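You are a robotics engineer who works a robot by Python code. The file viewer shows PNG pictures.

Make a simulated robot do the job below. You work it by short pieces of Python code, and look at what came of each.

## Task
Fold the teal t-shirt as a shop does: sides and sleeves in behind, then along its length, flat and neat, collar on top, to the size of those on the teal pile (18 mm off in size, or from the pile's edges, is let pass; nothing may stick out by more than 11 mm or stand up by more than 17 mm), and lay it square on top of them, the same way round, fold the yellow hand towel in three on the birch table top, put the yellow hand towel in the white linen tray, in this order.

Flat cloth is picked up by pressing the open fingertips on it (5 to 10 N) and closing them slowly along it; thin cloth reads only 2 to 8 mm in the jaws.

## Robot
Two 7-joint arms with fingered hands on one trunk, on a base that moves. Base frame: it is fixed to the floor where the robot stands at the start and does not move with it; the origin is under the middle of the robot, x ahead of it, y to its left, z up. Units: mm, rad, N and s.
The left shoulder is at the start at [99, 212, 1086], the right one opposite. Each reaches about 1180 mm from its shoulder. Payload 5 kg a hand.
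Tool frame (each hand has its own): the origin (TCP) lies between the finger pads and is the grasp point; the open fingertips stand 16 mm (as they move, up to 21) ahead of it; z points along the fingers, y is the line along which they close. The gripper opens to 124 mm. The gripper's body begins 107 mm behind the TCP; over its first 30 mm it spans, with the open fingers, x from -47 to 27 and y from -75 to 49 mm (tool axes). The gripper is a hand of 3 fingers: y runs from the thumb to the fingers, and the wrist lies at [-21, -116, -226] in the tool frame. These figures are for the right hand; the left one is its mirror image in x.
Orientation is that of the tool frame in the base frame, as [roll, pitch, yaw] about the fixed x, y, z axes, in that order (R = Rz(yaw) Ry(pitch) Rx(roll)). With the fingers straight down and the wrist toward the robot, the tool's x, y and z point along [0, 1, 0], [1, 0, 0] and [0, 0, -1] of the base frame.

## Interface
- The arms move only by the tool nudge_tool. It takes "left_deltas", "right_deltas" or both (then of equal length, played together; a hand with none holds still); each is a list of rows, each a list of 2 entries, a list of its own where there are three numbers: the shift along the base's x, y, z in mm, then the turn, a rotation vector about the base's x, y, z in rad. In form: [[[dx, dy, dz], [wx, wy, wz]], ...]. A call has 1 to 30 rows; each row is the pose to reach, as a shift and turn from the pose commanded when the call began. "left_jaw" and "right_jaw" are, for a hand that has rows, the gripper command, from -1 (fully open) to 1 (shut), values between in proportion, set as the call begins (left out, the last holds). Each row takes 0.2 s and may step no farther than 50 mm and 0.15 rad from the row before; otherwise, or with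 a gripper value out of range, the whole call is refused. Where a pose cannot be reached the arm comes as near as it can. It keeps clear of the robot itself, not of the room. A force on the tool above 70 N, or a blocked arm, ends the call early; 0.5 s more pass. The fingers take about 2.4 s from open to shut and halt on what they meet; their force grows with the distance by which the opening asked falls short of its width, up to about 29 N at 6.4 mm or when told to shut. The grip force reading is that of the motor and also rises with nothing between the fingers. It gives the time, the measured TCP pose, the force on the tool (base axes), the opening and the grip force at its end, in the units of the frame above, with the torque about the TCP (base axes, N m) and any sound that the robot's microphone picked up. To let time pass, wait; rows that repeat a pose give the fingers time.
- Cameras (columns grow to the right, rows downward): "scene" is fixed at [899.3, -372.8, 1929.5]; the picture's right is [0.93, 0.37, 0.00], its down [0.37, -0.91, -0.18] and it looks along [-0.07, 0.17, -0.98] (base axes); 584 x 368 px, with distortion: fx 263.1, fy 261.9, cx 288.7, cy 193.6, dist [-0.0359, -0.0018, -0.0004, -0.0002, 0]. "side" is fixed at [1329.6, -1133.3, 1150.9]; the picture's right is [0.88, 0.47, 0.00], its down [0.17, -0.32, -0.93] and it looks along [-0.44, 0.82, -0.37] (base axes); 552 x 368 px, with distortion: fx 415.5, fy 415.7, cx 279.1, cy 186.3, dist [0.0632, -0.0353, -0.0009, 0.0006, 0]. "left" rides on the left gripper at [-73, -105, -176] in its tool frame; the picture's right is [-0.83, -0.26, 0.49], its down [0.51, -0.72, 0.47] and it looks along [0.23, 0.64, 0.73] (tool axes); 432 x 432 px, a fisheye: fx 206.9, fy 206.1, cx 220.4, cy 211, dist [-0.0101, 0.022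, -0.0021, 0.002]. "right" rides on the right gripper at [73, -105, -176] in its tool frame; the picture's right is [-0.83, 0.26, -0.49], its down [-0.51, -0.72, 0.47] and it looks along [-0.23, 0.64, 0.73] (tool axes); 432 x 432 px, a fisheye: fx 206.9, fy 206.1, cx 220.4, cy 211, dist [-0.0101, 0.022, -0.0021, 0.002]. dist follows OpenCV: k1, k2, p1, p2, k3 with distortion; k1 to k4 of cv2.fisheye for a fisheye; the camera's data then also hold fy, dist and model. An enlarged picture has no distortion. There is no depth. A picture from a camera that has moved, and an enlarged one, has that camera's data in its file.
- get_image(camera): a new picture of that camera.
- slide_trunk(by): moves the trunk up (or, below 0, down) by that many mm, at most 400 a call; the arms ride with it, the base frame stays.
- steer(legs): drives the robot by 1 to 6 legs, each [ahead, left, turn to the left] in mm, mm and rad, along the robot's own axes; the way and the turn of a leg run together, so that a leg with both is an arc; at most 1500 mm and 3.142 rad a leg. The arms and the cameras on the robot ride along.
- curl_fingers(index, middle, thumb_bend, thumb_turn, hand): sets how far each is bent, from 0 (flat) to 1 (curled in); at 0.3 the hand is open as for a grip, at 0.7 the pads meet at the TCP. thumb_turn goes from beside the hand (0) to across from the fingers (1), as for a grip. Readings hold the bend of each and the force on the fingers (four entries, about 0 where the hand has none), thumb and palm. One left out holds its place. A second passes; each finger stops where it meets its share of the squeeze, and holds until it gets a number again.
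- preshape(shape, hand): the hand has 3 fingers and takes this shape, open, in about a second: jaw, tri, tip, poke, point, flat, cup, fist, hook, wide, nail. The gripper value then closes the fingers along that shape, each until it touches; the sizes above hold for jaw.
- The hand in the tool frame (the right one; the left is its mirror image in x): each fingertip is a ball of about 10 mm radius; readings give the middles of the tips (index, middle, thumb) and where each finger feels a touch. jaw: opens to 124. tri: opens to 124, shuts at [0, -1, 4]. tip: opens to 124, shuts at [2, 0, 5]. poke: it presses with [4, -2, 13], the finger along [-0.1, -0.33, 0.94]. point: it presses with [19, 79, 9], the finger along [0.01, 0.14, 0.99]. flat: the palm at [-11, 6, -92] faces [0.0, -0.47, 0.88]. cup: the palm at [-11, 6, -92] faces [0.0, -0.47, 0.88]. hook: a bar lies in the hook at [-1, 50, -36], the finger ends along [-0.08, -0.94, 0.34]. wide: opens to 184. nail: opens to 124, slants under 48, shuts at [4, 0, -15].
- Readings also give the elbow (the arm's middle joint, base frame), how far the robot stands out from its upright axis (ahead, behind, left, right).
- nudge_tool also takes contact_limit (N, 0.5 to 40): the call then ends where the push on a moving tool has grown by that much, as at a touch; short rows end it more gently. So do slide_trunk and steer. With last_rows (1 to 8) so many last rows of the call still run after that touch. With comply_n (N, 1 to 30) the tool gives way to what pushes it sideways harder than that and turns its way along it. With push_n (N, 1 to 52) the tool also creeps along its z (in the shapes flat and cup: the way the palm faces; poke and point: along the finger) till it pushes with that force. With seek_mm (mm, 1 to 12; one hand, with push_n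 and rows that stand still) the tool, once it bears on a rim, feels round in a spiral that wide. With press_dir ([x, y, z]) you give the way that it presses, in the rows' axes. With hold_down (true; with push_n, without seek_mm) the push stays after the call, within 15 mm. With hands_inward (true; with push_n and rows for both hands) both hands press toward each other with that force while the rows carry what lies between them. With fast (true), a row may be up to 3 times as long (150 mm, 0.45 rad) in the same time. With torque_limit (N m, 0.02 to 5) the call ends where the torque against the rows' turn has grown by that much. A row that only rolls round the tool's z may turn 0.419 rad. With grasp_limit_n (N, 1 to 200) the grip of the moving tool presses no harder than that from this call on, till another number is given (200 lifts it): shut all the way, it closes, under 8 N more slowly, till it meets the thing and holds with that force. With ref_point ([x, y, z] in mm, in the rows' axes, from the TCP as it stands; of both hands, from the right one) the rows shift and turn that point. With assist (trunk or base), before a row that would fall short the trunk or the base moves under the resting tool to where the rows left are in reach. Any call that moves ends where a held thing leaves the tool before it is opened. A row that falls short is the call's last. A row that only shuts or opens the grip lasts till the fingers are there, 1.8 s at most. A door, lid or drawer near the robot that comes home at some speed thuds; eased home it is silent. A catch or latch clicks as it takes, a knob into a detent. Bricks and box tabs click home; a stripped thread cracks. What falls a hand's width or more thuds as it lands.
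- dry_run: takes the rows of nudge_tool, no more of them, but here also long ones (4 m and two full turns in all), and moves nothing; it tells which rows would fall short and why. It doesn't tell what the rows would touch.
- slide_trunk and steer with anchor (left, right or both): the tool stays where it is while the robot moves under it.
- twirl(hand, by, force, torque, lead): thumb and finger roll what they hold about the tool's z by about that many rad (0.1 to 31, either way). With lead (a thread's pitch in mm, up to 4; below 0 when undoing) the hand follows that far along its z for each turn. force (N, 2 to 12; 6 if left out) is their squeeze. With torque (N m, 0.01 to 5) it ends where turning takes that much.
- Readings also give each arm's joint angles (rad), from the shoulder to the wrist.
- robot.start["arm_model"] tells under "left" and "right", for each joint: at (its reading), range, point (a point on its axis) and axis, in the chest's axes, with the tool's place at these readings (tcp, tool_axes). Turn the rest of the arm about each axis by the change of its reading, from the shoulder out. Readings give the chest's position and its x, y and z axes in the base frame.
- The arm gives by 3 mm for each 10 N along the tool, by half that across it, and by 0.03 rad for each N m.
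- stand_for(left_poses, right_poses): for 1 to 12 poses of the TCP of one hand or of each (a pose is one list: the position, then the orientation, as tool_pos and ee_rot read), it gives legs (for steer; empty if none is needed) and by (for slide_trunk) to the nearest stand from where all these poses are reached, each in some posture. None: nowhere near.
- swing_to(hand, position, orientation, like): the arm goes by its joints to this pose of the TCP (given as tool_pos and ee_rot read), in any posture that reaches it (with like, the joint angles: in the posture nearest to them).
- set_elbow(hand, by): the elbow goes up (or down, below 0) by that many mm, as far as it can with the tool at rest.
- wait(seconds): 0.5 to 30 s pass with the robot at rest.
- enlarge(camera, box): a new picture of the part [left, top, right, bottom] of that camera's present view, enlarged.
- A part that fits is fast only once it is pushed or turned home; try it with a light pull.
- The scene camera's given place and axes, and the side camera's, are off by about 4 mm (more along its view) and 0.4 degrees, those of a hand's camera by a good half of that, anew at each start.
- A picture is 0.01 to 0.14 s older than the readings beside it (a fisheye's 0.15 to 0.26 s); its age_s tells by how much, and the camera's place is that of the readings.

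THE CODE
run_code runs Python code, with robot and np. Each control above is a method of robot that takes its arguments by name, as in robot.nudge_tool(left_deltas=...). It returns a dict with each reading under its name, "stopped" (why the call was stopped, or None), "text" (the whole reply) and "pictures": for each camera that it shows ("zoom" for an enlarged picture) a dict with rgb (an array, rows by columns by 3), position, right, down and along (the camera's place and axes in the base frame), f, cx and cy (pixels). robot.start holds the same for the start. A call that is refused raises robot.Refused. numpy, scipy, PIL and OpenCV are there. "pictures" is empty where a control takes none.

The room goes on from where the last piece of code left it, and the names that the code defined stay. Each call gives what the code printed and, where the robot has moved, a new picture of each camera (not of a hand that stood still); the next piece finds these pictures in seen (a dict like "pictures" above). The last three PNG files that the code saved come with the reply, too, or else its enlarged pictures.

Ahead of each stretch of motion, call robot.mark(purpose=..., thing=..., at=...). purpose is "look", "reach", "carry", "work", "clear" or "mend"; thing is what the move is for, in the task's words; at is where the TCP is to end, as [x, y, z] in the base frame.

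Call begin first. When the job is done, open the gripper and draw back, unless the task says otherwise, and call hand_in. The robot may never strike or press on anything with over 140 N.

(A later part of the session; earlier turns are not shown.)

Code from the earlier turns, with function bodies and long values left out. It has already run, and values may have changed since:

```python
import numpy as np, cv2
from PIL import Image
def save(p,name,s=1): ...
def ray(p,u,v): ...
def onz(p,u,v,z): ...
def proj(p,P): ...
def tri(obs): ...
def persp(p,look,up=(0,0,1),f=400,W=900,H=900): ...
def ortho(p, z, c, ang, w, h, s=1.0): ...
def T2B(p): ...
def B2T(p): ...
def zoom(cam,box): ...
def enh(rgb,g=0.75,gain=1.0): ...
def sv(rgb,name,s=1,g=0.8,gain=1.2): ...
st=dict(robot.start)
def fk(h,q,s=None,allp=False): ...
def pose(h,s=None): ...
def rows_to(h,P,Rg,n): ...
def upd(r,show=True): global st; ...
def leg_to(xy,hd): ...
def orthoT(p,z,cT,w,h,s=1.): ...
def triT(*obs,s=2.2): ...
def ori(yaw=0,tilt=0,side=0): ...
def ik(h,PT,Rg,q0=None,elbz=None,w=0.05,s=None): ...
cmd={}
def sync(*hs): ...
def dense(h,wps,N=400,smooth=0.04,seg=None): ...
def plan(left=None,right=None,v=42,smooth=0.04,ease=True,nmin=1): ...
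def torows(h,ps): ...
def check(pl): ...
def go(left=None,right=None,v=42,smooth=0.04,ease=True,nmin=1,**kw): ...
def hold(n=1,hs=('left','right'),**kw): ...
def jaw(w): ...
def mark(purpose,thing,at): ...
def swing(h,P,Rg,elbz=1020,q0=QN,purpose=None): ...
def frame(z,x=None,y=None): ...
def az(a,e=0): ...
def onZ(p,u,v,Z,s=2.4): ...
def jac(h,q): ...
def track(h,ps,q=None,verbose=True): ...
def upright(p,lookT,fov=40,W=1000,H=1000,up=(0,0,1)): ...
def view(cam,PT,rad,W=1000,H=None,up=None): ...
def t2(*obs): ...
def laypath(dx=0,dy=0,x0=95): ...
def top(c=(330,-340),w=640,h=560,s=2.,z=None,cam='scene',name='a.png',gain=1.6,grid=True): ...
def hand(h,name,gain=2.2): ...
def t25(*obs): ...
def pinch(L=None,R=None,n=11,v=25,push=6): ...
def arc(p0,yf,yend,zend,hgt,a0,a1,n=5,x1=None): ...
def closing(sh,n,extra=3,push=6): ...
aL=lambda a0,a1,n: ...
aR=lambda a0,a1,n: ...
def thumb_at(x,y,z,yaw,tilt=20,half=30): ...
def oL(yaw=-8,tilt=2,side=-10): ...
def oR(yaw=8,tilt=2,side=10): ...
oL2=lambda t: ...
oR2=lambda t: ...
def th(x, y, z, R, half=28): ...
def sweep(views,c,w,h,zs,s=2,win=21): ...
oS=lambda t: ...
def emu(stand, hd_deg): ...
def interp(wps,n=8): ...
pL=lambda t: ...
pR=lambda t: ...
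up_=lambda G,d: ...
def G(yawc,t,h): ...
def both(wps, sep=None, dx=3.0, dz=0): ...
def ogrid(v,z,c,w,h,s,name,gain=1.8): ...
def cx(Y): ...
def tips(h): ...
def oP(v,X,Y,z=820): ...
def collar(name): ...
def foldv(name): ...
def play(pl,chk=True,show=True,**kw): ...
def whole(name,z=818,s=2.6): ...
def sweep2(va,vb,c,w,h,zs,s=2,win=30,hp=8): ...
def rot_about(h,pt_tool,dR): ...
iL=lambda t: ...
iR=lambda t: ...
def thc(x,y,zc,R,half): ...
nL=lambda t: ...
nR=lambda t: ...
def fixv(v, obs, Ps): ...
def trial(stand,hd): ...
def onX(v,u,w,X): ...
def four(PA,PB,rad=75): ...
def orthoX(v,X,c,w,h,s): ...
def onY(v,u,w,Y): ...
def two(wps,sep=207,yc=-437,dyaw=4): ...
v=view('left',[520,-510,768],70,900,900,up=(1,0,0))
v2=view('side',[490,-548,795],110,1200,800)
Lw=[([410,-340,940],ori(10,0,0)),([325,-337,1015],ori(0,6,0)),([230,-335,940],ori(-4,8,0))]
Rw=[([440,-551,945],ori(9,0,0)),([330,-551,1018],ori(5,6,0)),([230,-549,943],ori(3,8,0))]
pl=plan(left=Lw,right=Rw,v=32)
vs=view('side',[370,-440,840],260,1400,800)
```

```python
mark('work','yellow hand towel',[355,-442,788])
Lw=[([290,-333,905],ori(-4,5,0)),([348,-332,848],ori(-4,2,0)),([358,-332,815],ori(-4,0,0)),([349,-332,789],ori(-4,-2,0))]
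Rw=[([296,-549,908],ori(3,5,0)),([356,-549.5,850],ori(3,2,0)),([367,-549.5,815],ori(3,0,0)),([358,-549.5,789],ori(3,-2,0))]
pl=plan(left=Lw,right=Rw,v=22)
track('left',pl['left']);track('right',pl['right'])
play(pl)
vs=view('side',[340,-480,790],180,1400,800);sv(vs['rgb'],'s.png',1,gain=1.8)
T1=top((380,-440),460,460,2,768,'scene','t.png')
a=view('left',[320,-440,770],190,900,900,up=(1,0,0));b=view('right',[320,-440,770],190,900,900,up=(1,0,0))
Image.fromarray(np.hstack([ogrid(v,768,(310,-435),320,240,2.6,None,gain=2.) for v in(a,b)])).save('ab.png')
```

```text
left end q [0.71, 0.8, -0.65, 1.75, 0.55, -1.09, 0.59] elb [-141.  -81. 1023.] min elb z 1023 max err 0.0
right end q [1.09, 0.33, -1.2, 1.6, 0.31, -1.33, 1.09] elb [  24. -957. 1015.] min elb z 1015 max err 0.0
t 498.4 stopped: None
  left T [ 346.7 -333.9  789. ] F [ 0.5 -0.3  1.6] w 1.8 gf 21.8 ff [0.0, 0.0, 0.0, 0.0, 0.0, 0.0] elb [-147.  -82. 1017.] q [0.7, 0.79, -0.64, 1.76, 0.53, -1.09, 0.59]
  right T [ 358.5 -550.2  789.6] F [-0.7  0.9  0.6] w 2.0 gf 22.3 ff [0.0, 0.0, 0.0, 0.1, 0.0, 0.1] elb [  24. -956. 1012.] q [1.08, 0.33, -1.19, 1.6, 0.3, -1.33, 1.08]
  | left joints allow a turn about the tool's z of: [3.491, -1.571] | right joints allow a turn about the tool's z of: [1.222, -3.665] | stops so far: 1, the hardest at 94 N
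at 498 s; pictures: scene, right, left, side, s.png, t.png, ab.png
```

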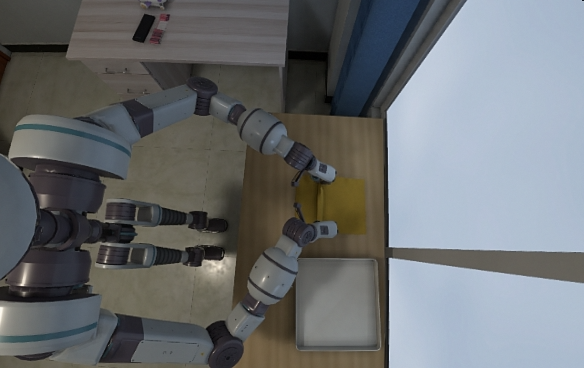

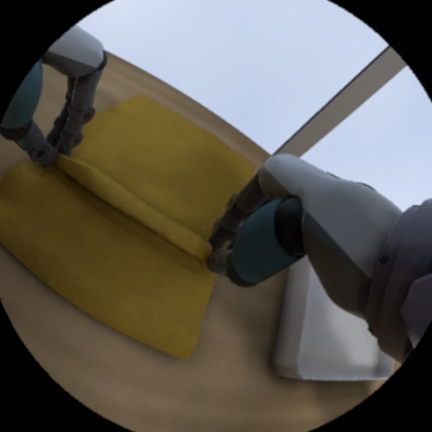

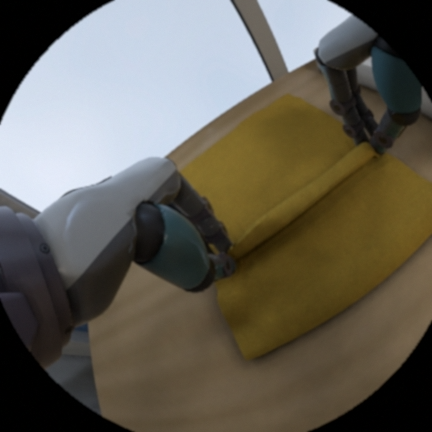

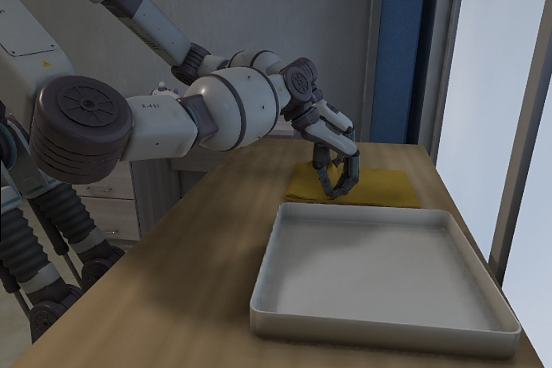

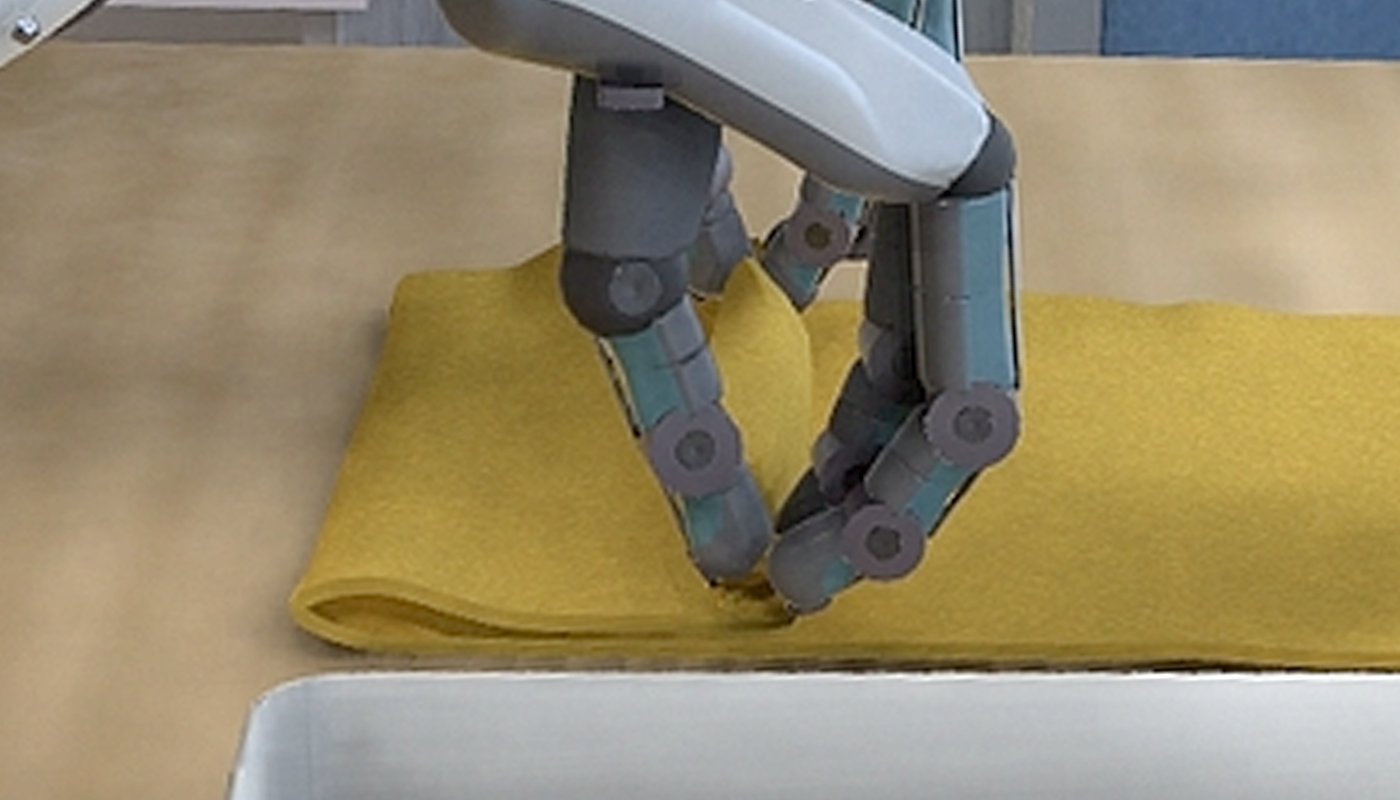

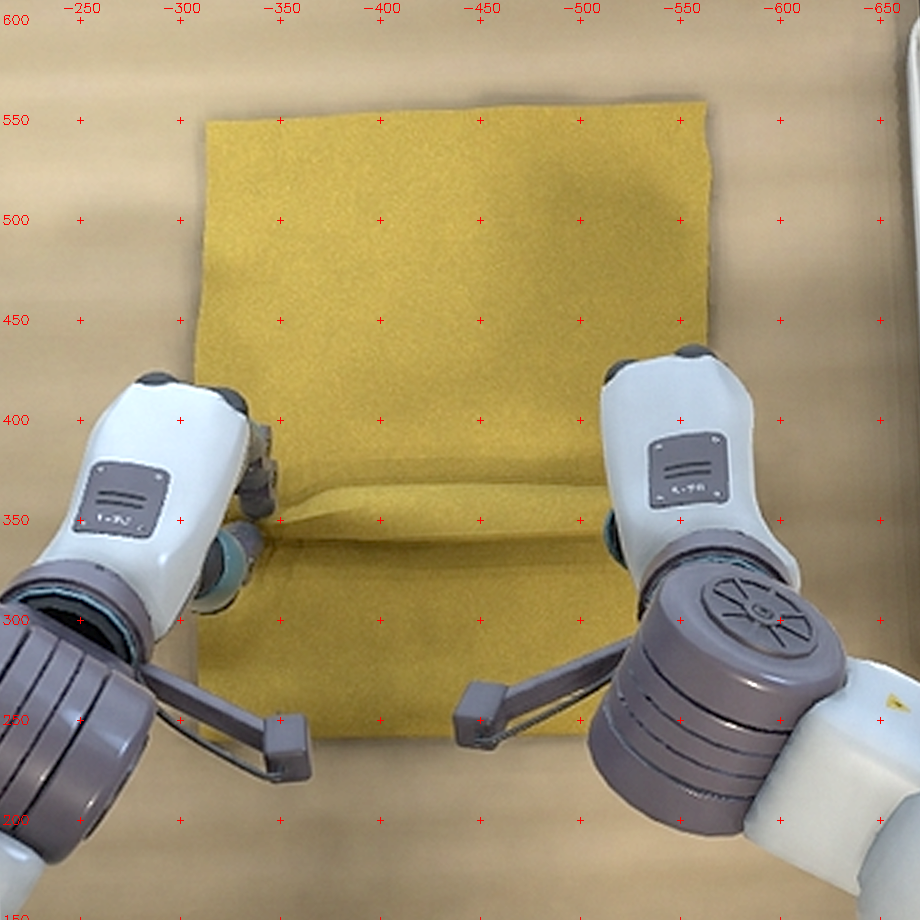

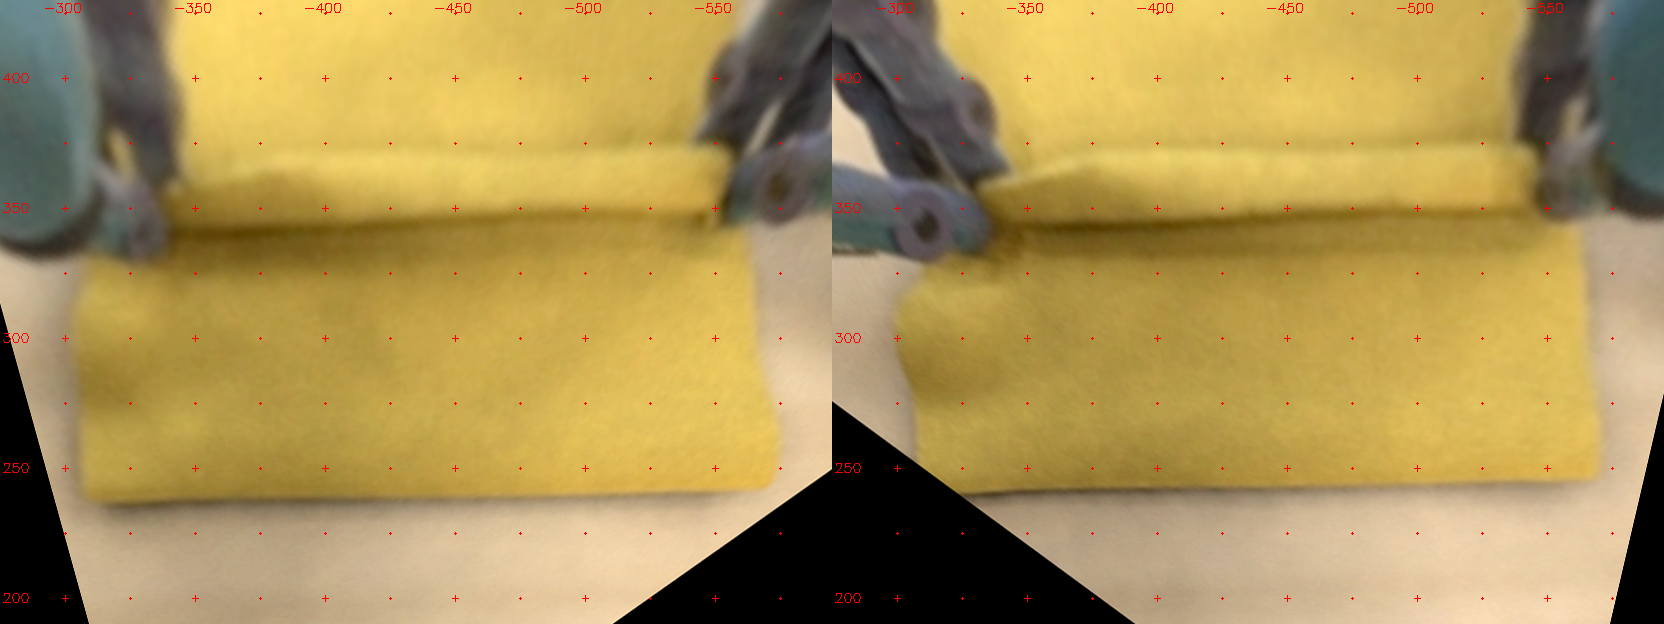

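```python
mark('mend','yellow hand towel',[322,-442,815])
Lw=[([325,-332,845],ori(-4,4,0)),([262,-331,905],ori(-4,10,0)),([222,-331,918],ori(-4,12,0))]
Rw=[([333,-550,848],ori(3,4,0)),([268,-550,908],ori(3,10,0)),([226,-550,921],ori(3,12,0))]
go(left=Lw,right=Rw,v=34,show=False);print(st['left_force'],st['right_force'])
Lw=[([270,-331,880],ori(-4,13,0)),([313,-331,815],ori(-4,14,0))]
Rw=[([276,-551,883],ori(3,13,0)),([321,-551,815],ori(3,14,0))]
go(left=Lw,right=Rw,v=24)
vs=view('side',[320,-480,790],160,1400,800);sv(vs['rgb'],'s.png',1,gain=1.8)
T1=top((380,-440),460,460,2,768,'scene','t.png')
a=view('left',[300,-440,770],190,900,900,up=(1,0,0));b=view('right',[300,-440,770],190,900,900,up=(1,0,0))
Image.fromarray(np.hstack([ogrid(v,768,(300,-435),320,240,2.6,None,gain=2.) for v in(a,b)])).save('ab.png')
```

```text
[0.3, 0.2, -0.5] [-0.1, -0.3, -0.1]
t 502.6 stopped: None
  left T [ 313.9 -328.7  815.4] F [ 0.1 -0.6  0.3] w 1.4 gf 22.0 ff [0.0, 0.0, 0.0, 0.0, 0.0, 0.0] elb [-219.  -48. 1022.] q [0.48, 0.88, -0.55, 1.96, 0.25, -0.87, 0.79]
  right T [ 322.4 -550.7  815.5] F [0.3 0.  0.3] w 2.0 gf 22.0 ff [0.1, 0.1, 0.1, 0.1, 0.1, 0.1] elb [  -7. -992.  999.] q [1.02, 0.41, -1.28, 1.81, -0.03, -1.34, 1.27]
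  | left joints allow a turn about the tool's z of: [4.014, -1.571] | right joints allow a turn about the tool's z of: [1.745, -1.396] | stops so far: 1, the hardest at 94 N
at 503 s; pictures: scene, right, left, side, s.png, t.png, ab.png
```

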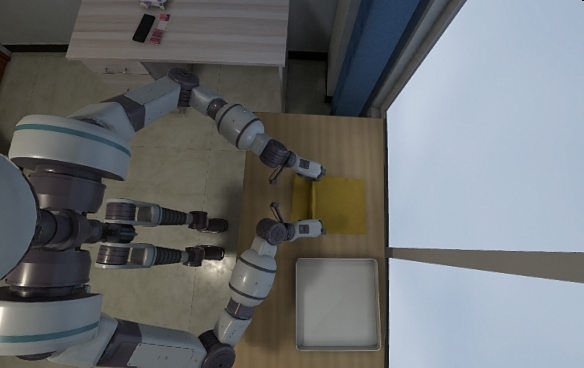

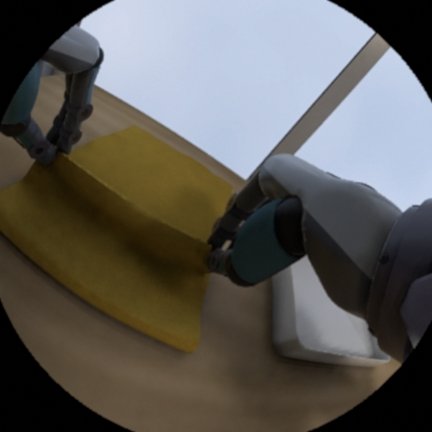

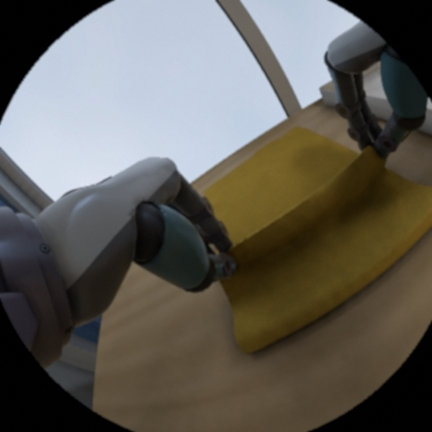

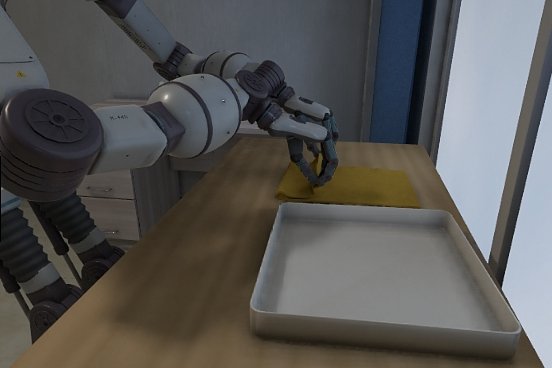

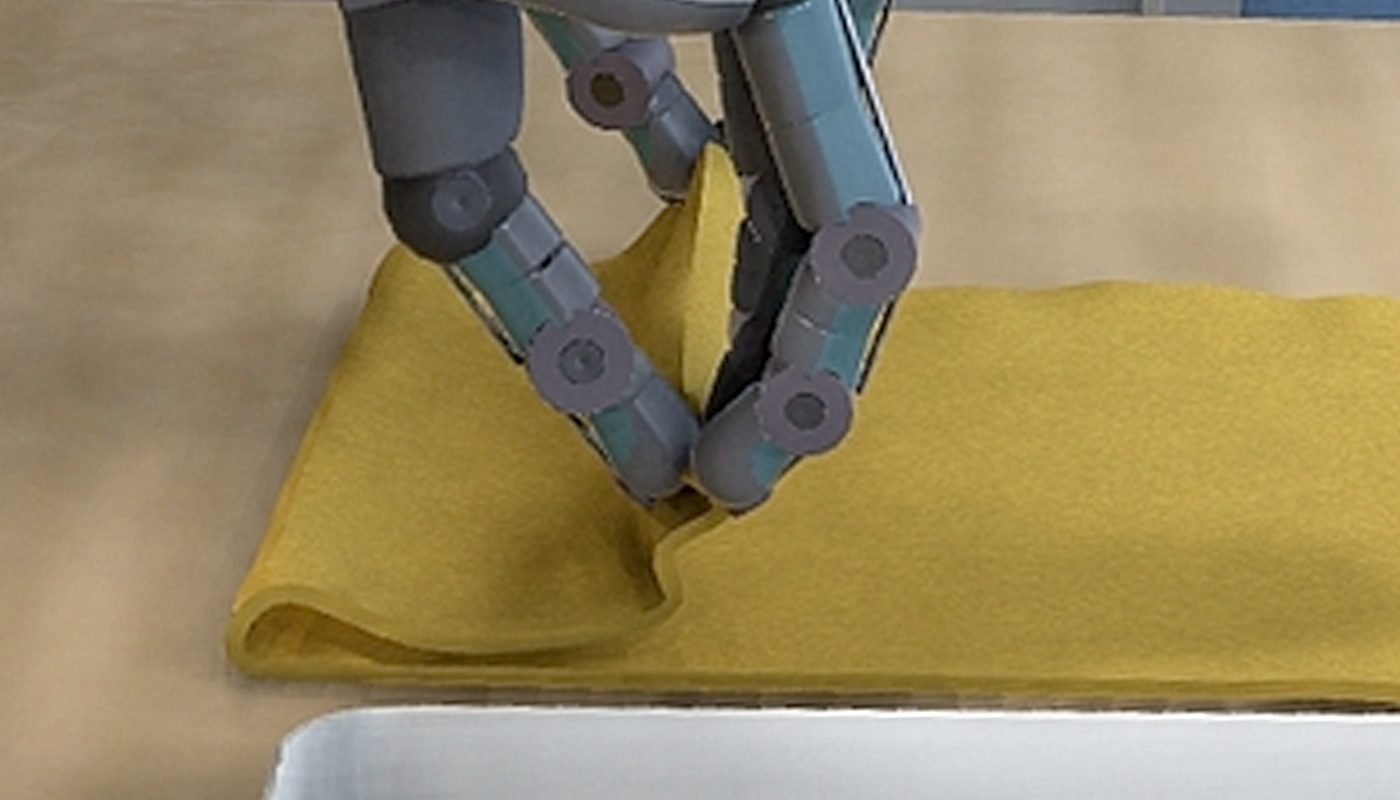

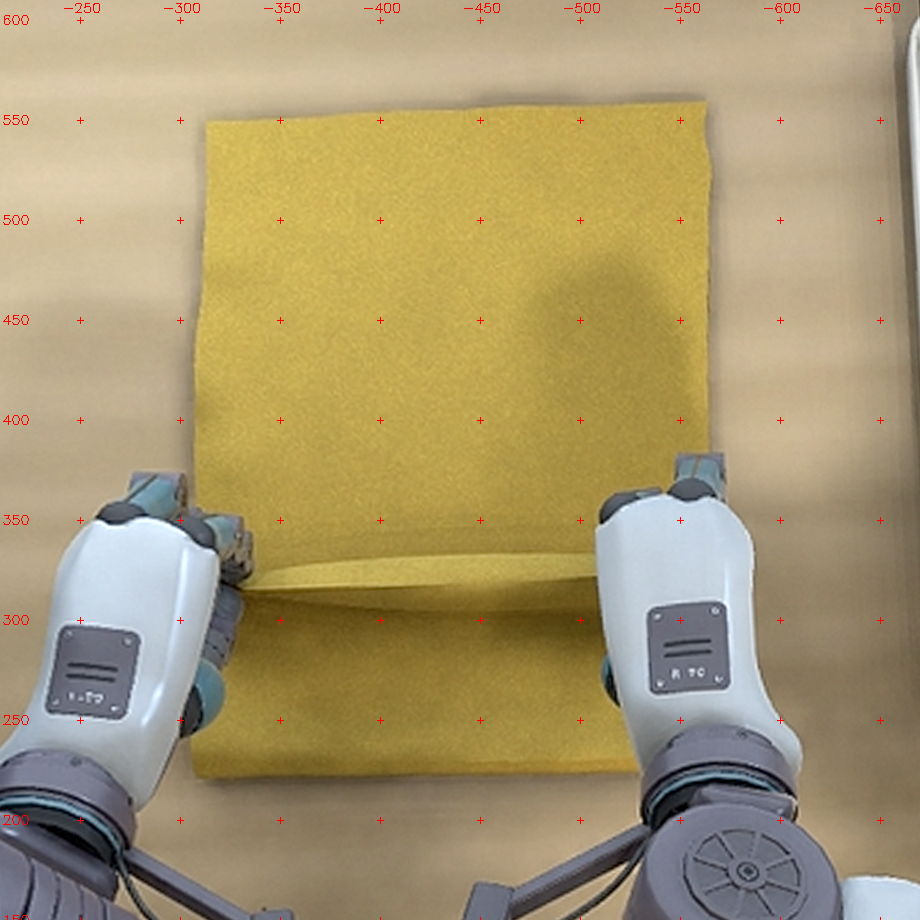

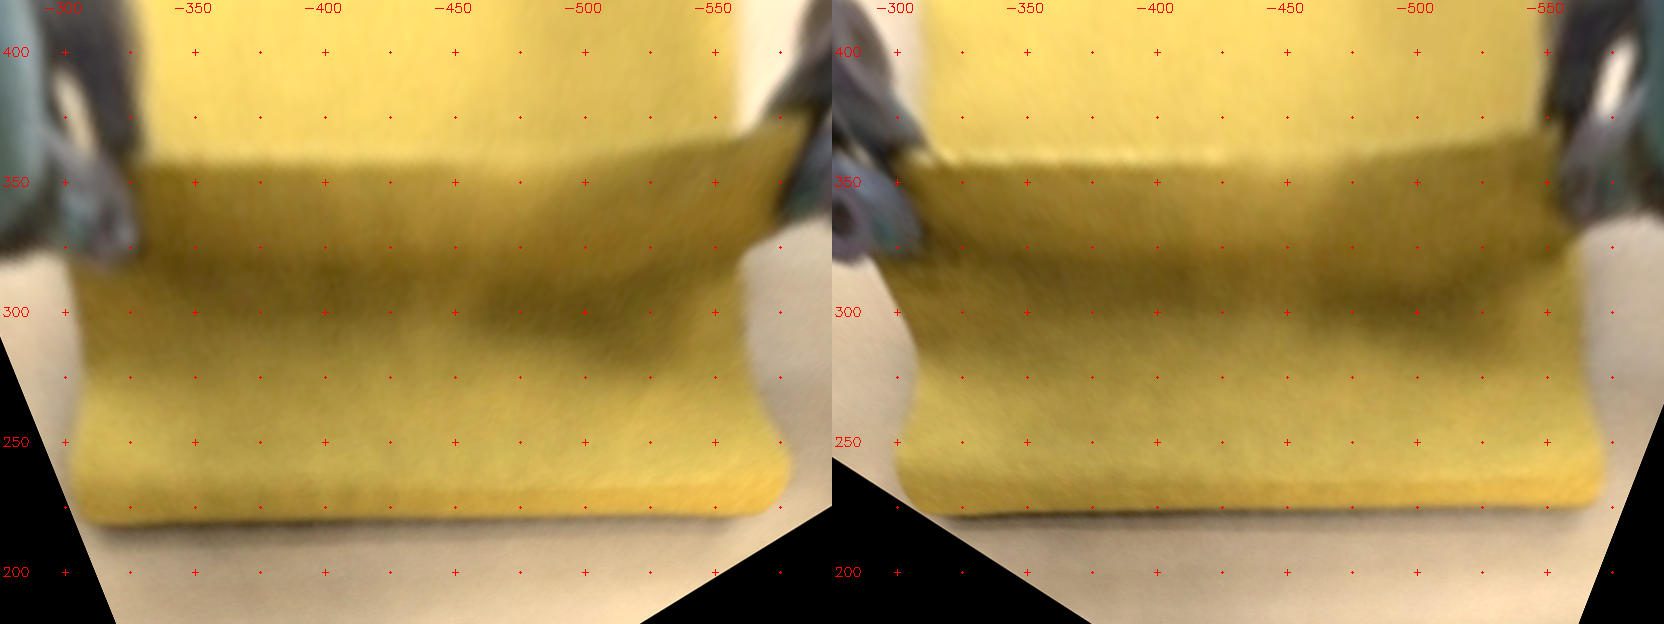

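```python
mark('work','yellow hand towel',[335,-440,810])
pl={'left':[(cmd['left'][0]+np.array(d),cmd['left'][1]) for d in ([5,-.5,-2],[11,-1,-5])],'right':[(cmd['right'][0]+np.array(d),cmd['right'][1]) for d in ([7,.5,-2],[16,1,-5])]}
play(pl,chk=False,show=False)
mark('clear','yellow hand towel',[370,-440,815])
pl={h:[(cmd[h][0]+np.array(d),cmd[h][1]) for d in ([6,0,0],[14,0,0],[22,0,0],[30,0,2],[38,0,6],[42,0,9])] for h in('left','right')}
play(pl,chk=False,show=False,left_jaw=jaw(46),right_jaw=jaw(46))
vs=view('side',[330,-480,790],160,1400,800);sv(vs['rgb'],'s.png',1,gain=1.8)
T1=top((380,-440),460,460,2,768,'scene','t.png')
a=view('left',[320,-440,770],190,900,900,up=(1,0,0));b=view('right',[320,-440,770],190,900,900,up=(1,0,0))
Image.fromarray(np.hstack([ogrid(v,766,(320,-435),320,240,2.6,None,gain=2.) for v in(a,b)])).save('ab.png')
```

```text
at 505 s; pictures: scene, right, left, side, s.png, t.png, ab.png
```

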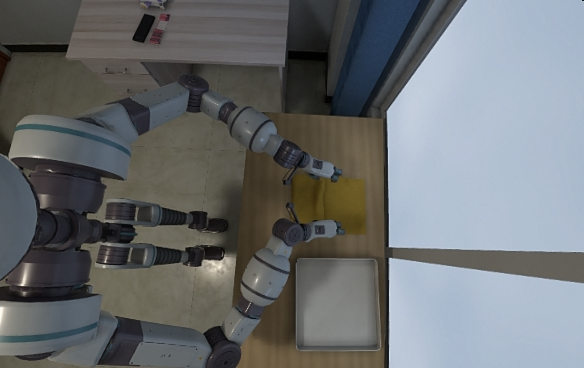

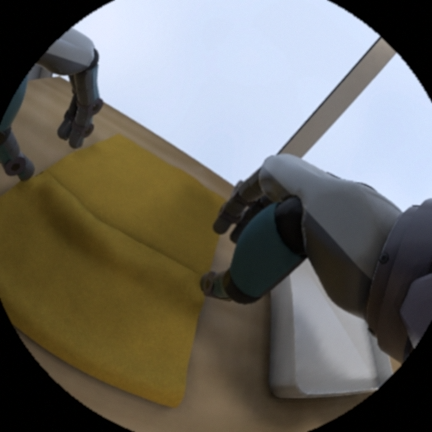

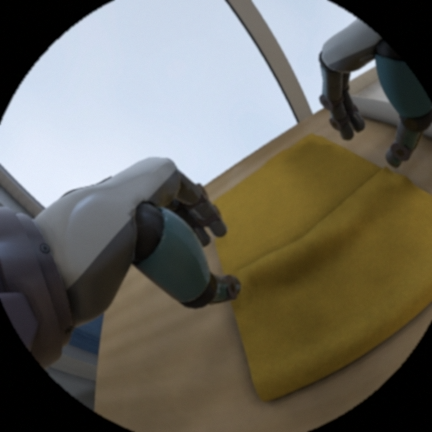

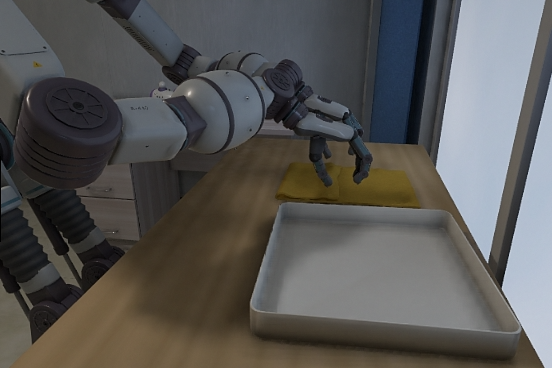

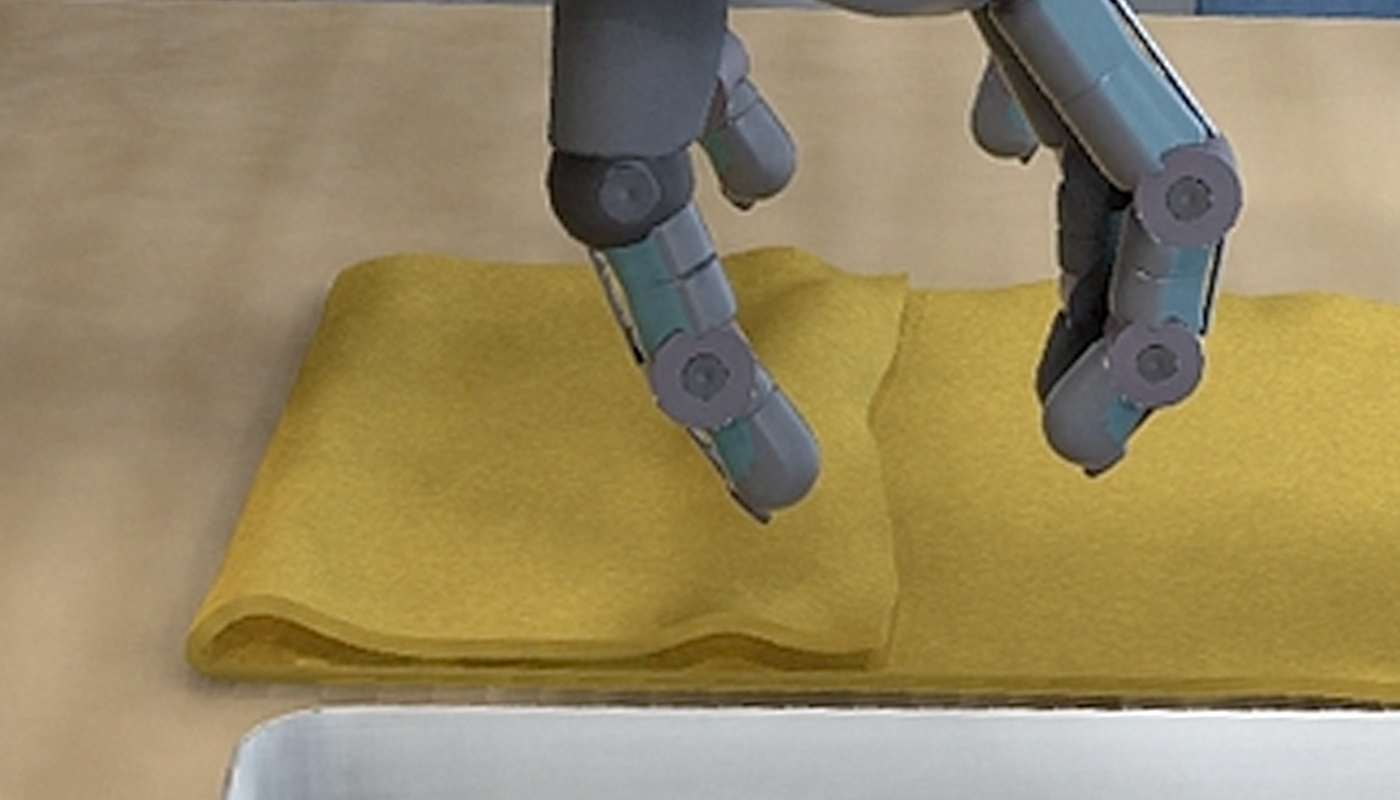

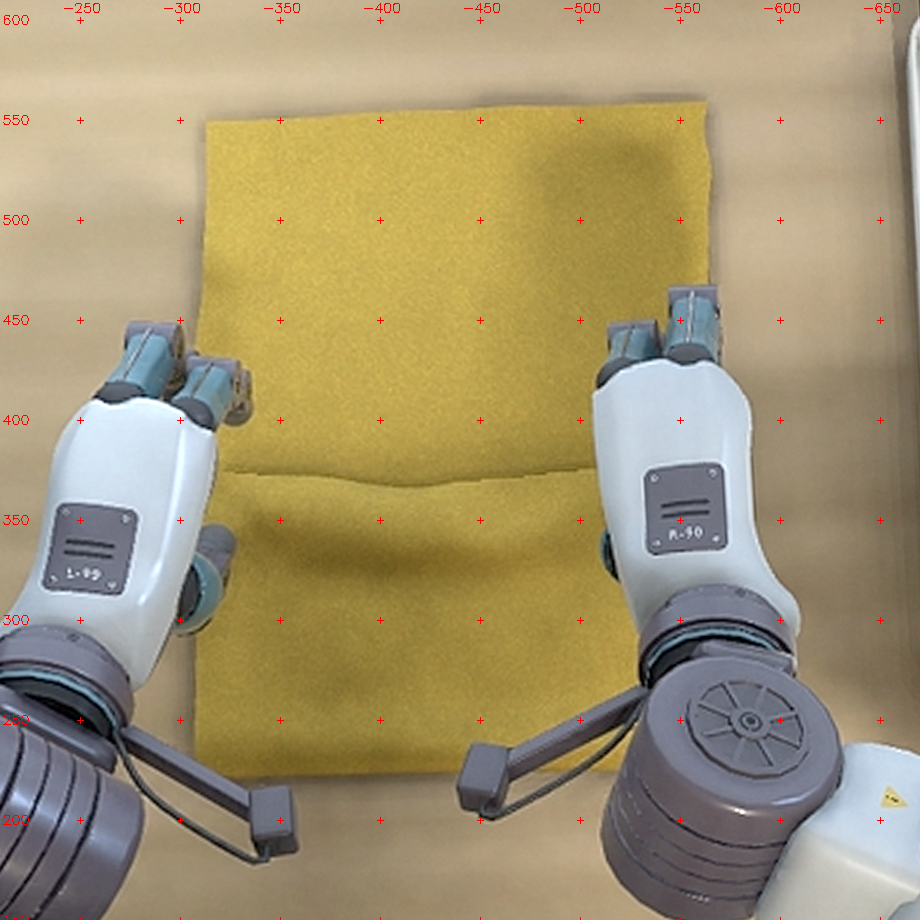

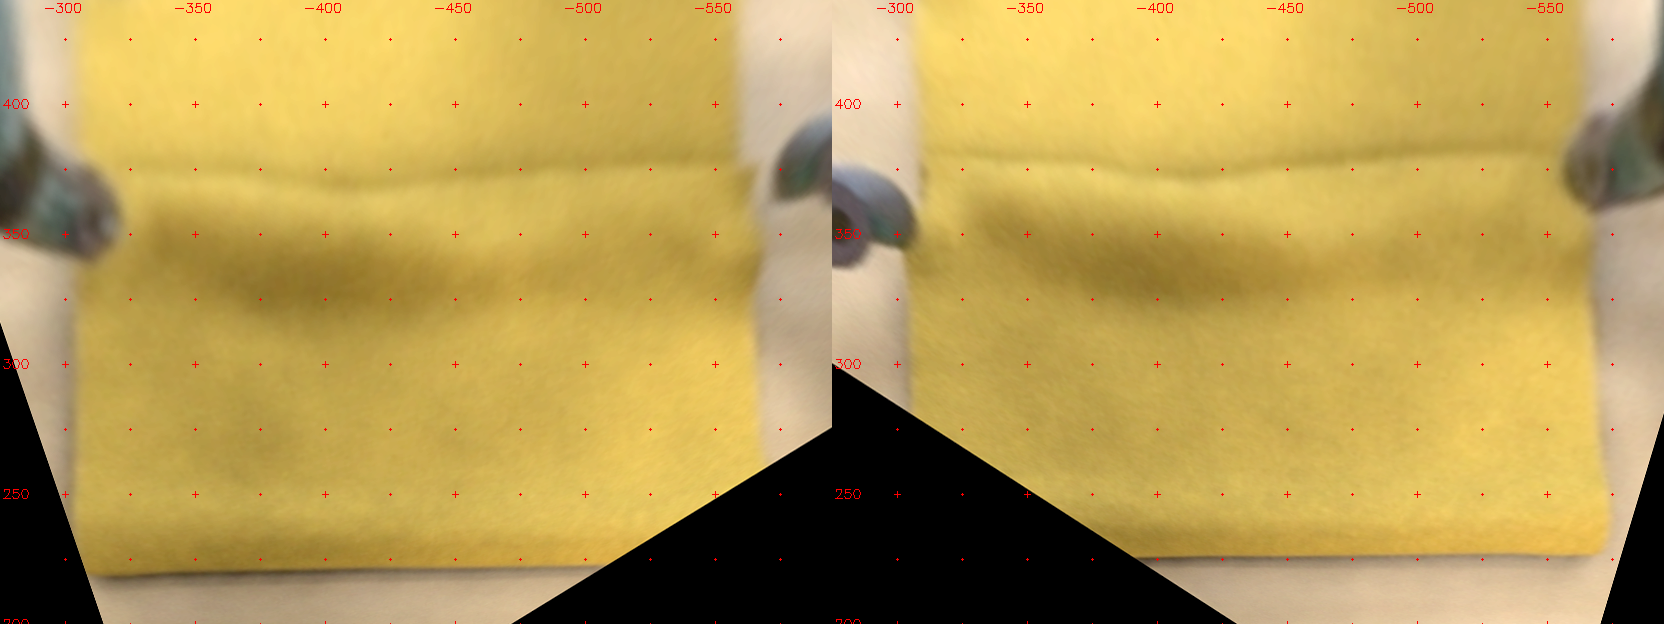

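```python
GL=th(506.5,-334,760,ori(-1,-3,0),half=30.5);GR=th(513.5,-543,760,ori(4,-3,0),half=30.5)
print(GL[0],GR[0])
mark('reach','yellow hand towel',[541,-438,778])
go(left=[([480,-333,828],ori(-2,3,0)),up_(GL,24),up_(GL,1)],right=[([488,-545,828],ori(4,3,0)),up_(GR,24),up_(GR,1)],v=30,show=False,left_jaw=jaw(39),right_jaw=jaw(39))
hold(3,push_n=4,show=False)
print(tips('left'),tips('right'),st['left_force'],st['right_force'],st['left_finger forces'],st['right_finger forces'])
V=four([535,-335,765],[542,-543,765],rad=55)
T1=top((380,-440),460,460,2,768,'scene','t.png')
```

```text
[np.float64(537.1628738193967), np.float64(-334.5352224534033), np.float64(778.7186509283301)] [np.float64(544.0928400376008), np.float64(-540.8607402278728), np.float64(778.7186509283301)]
[[567.0, -342.0, 770.0], [567.0, -320.0, 770.0], [508.0, -332.0, 775.0]] [[571.0, -530.0, 772.0], [573.0, -555.0, 771.0], [514.0, -544.0, 776.0]] [0.4, 0.7, 4.5] [0.3, 0.4, 2.9] [4.0, 0.0, 0.0, 0.0, 0.0, 0.0] [2.0, 0.0, 0.0, 0.0, 0.0, 0.0]
at 508 s; pictures: scene, right, left, side, f.png, t.png
```

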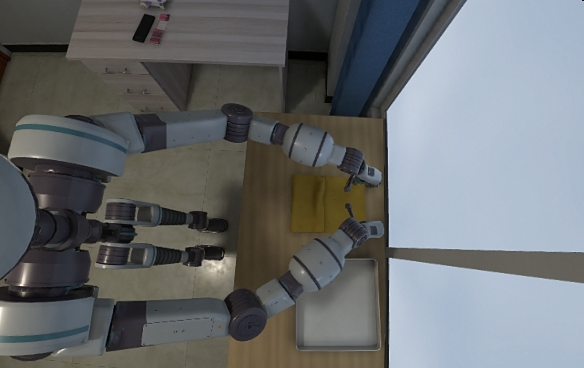

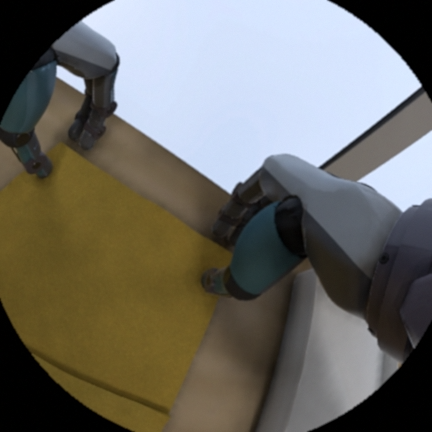

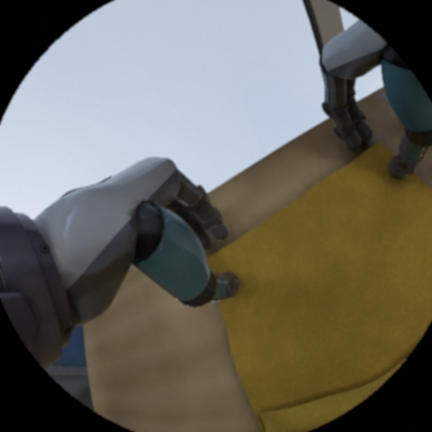

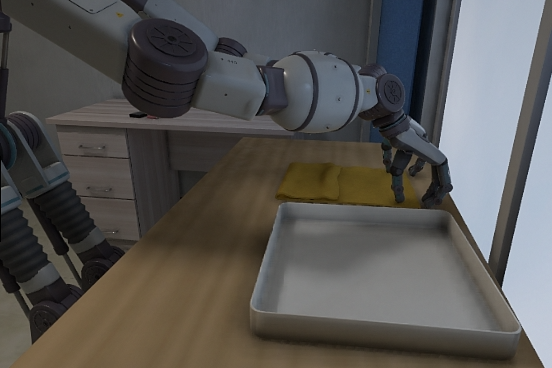

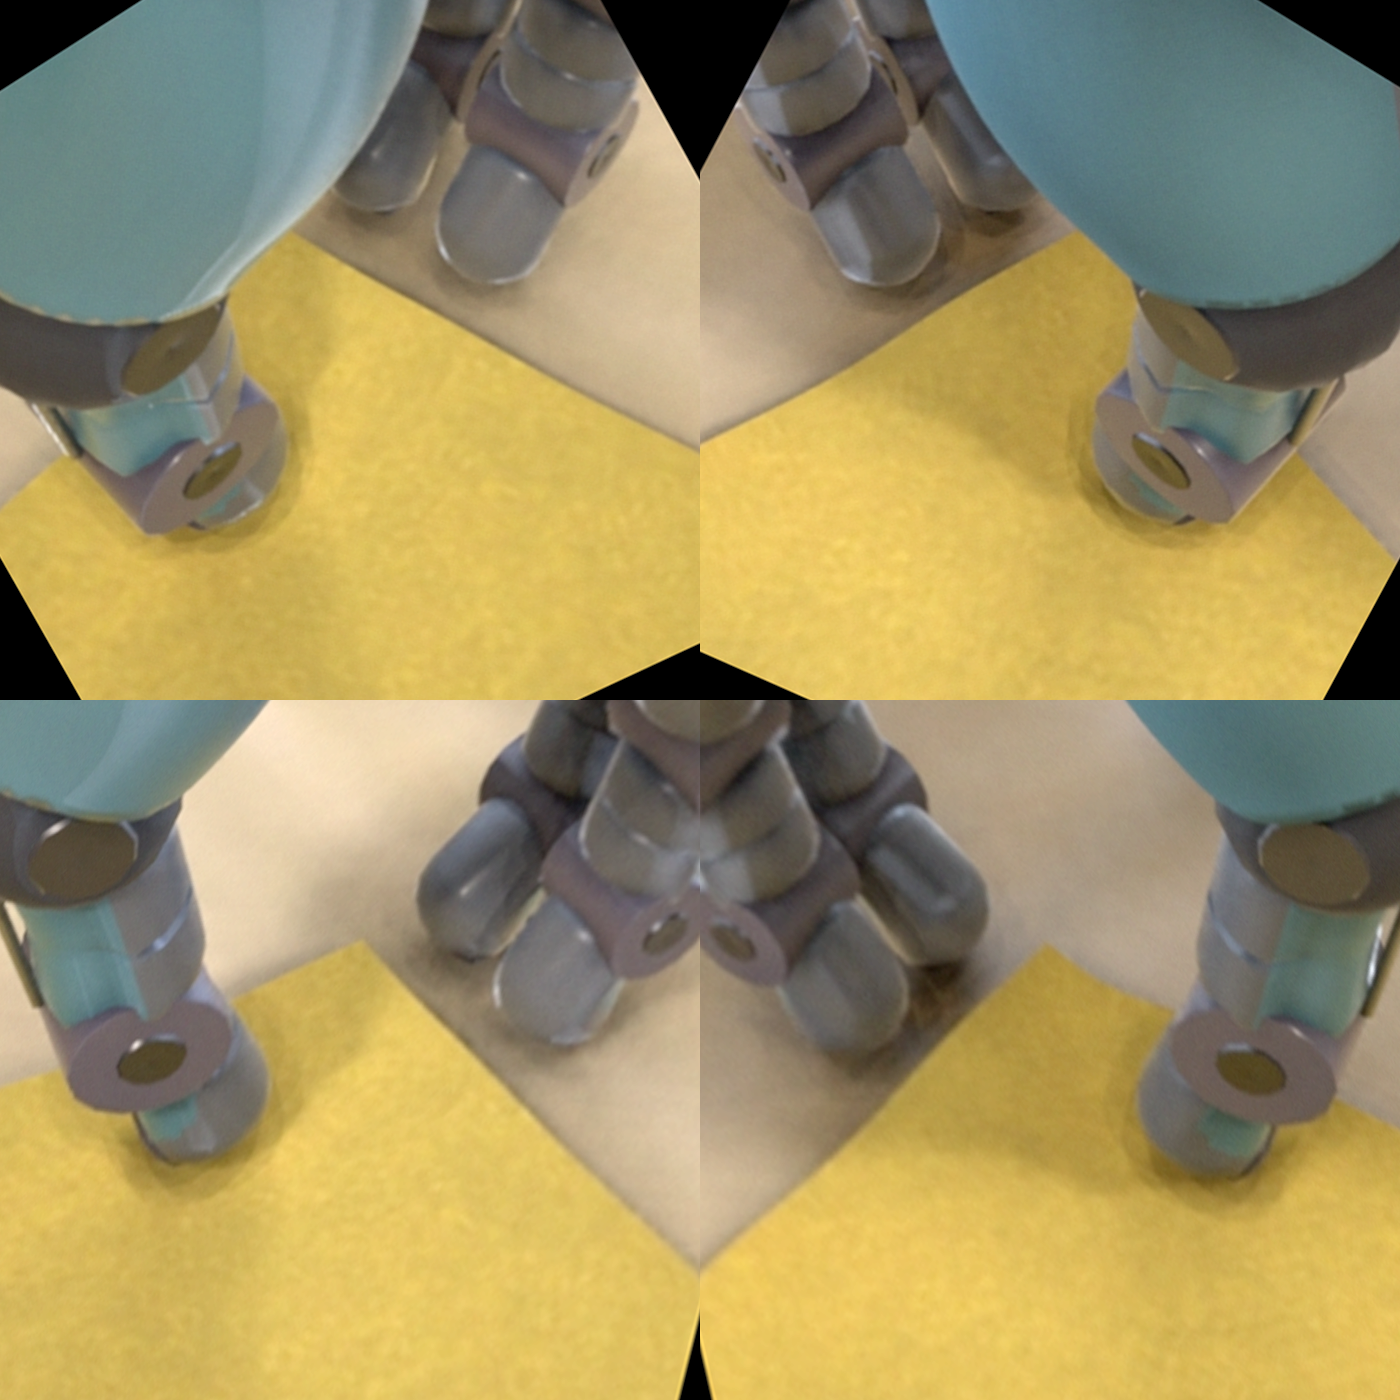

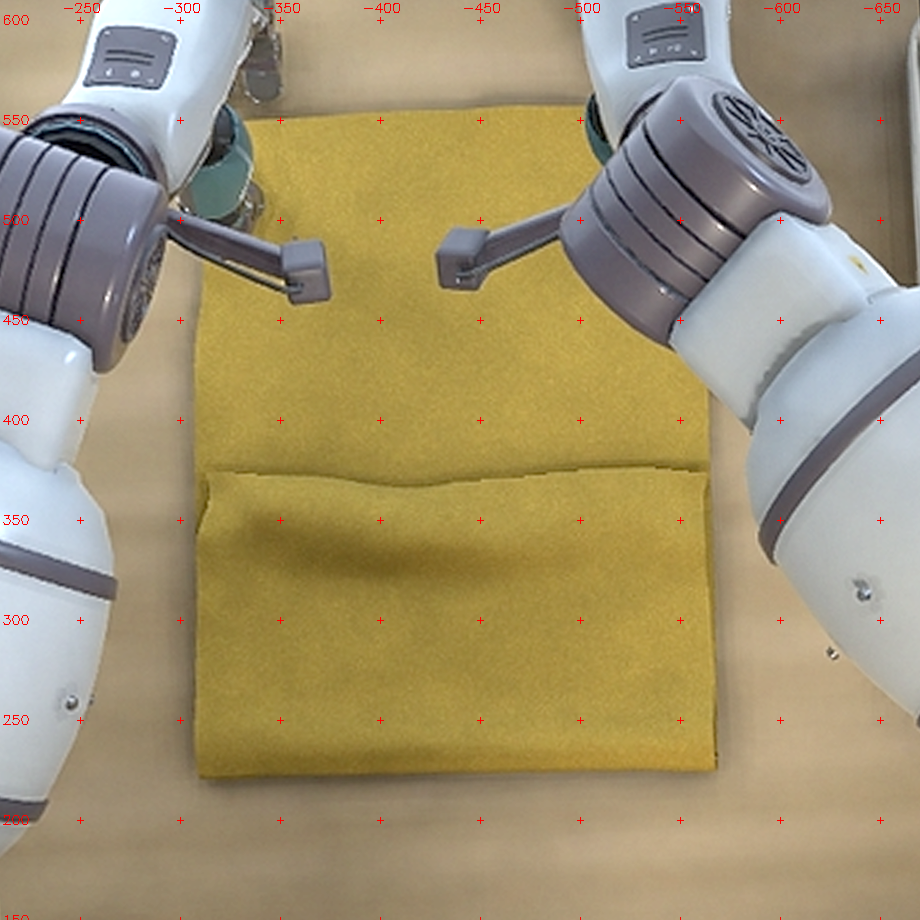

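```python
pl={h:[(cmd[h][0]+np.array([-d,0,0]),cmd[h][1]) for d in (4,9,13,16,17,17,17,17)] for h in('left','right')}
play(pl,chk=False,show=False,left_jaw=1,right_jaw=1,push_n=4)
print(st['left_fingertips'],st['right_fingertips'],st['left_gripper_force'],st['right_gripper_force'],B2T(pose('left')[0]),B2T(pose('right')[0]))
mark('work','yellow hand towel',[510,-438,830])
pl={h:[(cmd[h][0]+np.array(d),cmd[h][1]) for d in ([0,0,6],[-2,0,18],[-6,0,34],[-12,0,48])] for h in('left','right')}
play(pl,chk=False)
V=four([510,-335,812],[516,-543,812],rad=60)
vs=view('side',[470,-500,800],140,1400,800);sv(vs['rgb'],'s.png',1,gain=1.8)
T1=top((380,-440),460,460,2,768,'scene','t.png')
```

```text
[[-7.4, 4.9, 6.6], [16.1, 3.1, 5.2], [0.0, -15.2, 5.2]] [[8.8, 6.0, 5.7], [-14.8, 3.1, 5.2], [0.2, -14.2, 4.4]] 21.4 22.2 [ 520.9 -334.1  777.8] [ 528.1 -541.5  778.6]
t 512.5 stopped: None
  left T [ 510.3 -333.8  823.1] F [ 0.8 -0.2  0.2] w 0.0 gf 21.9 ff [0.1, 0.0, 0.1, 0.0, 0.0, 0.1] elb [ -13. -163. 1039.] q [1.02, 0.58, -0.69, 1.31, 0.6, -1.1, 0.42]
  right T [ 514.7 -539.3  822.3] F [ 0.3 -0.9  0.2] w 0.0 gf 22.3 ff [0.1, 0.1, 0.0, 0.0, 0.0, 0.1] elb [  95. -871. 1083.] q [1.29, 0.15, -1.16, 1.1, 0.5, -1.14, 0.85]
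  | left joints allow a turn about the tool's z of: [1.571, -1.222] | right joints allow a turn about the tool's z of: [1.222, -1.396] | stops so far: 1, the hardest at 94 N
at 513 s; pictures: scene, right, left, side, f.png, s.png, t.png
```

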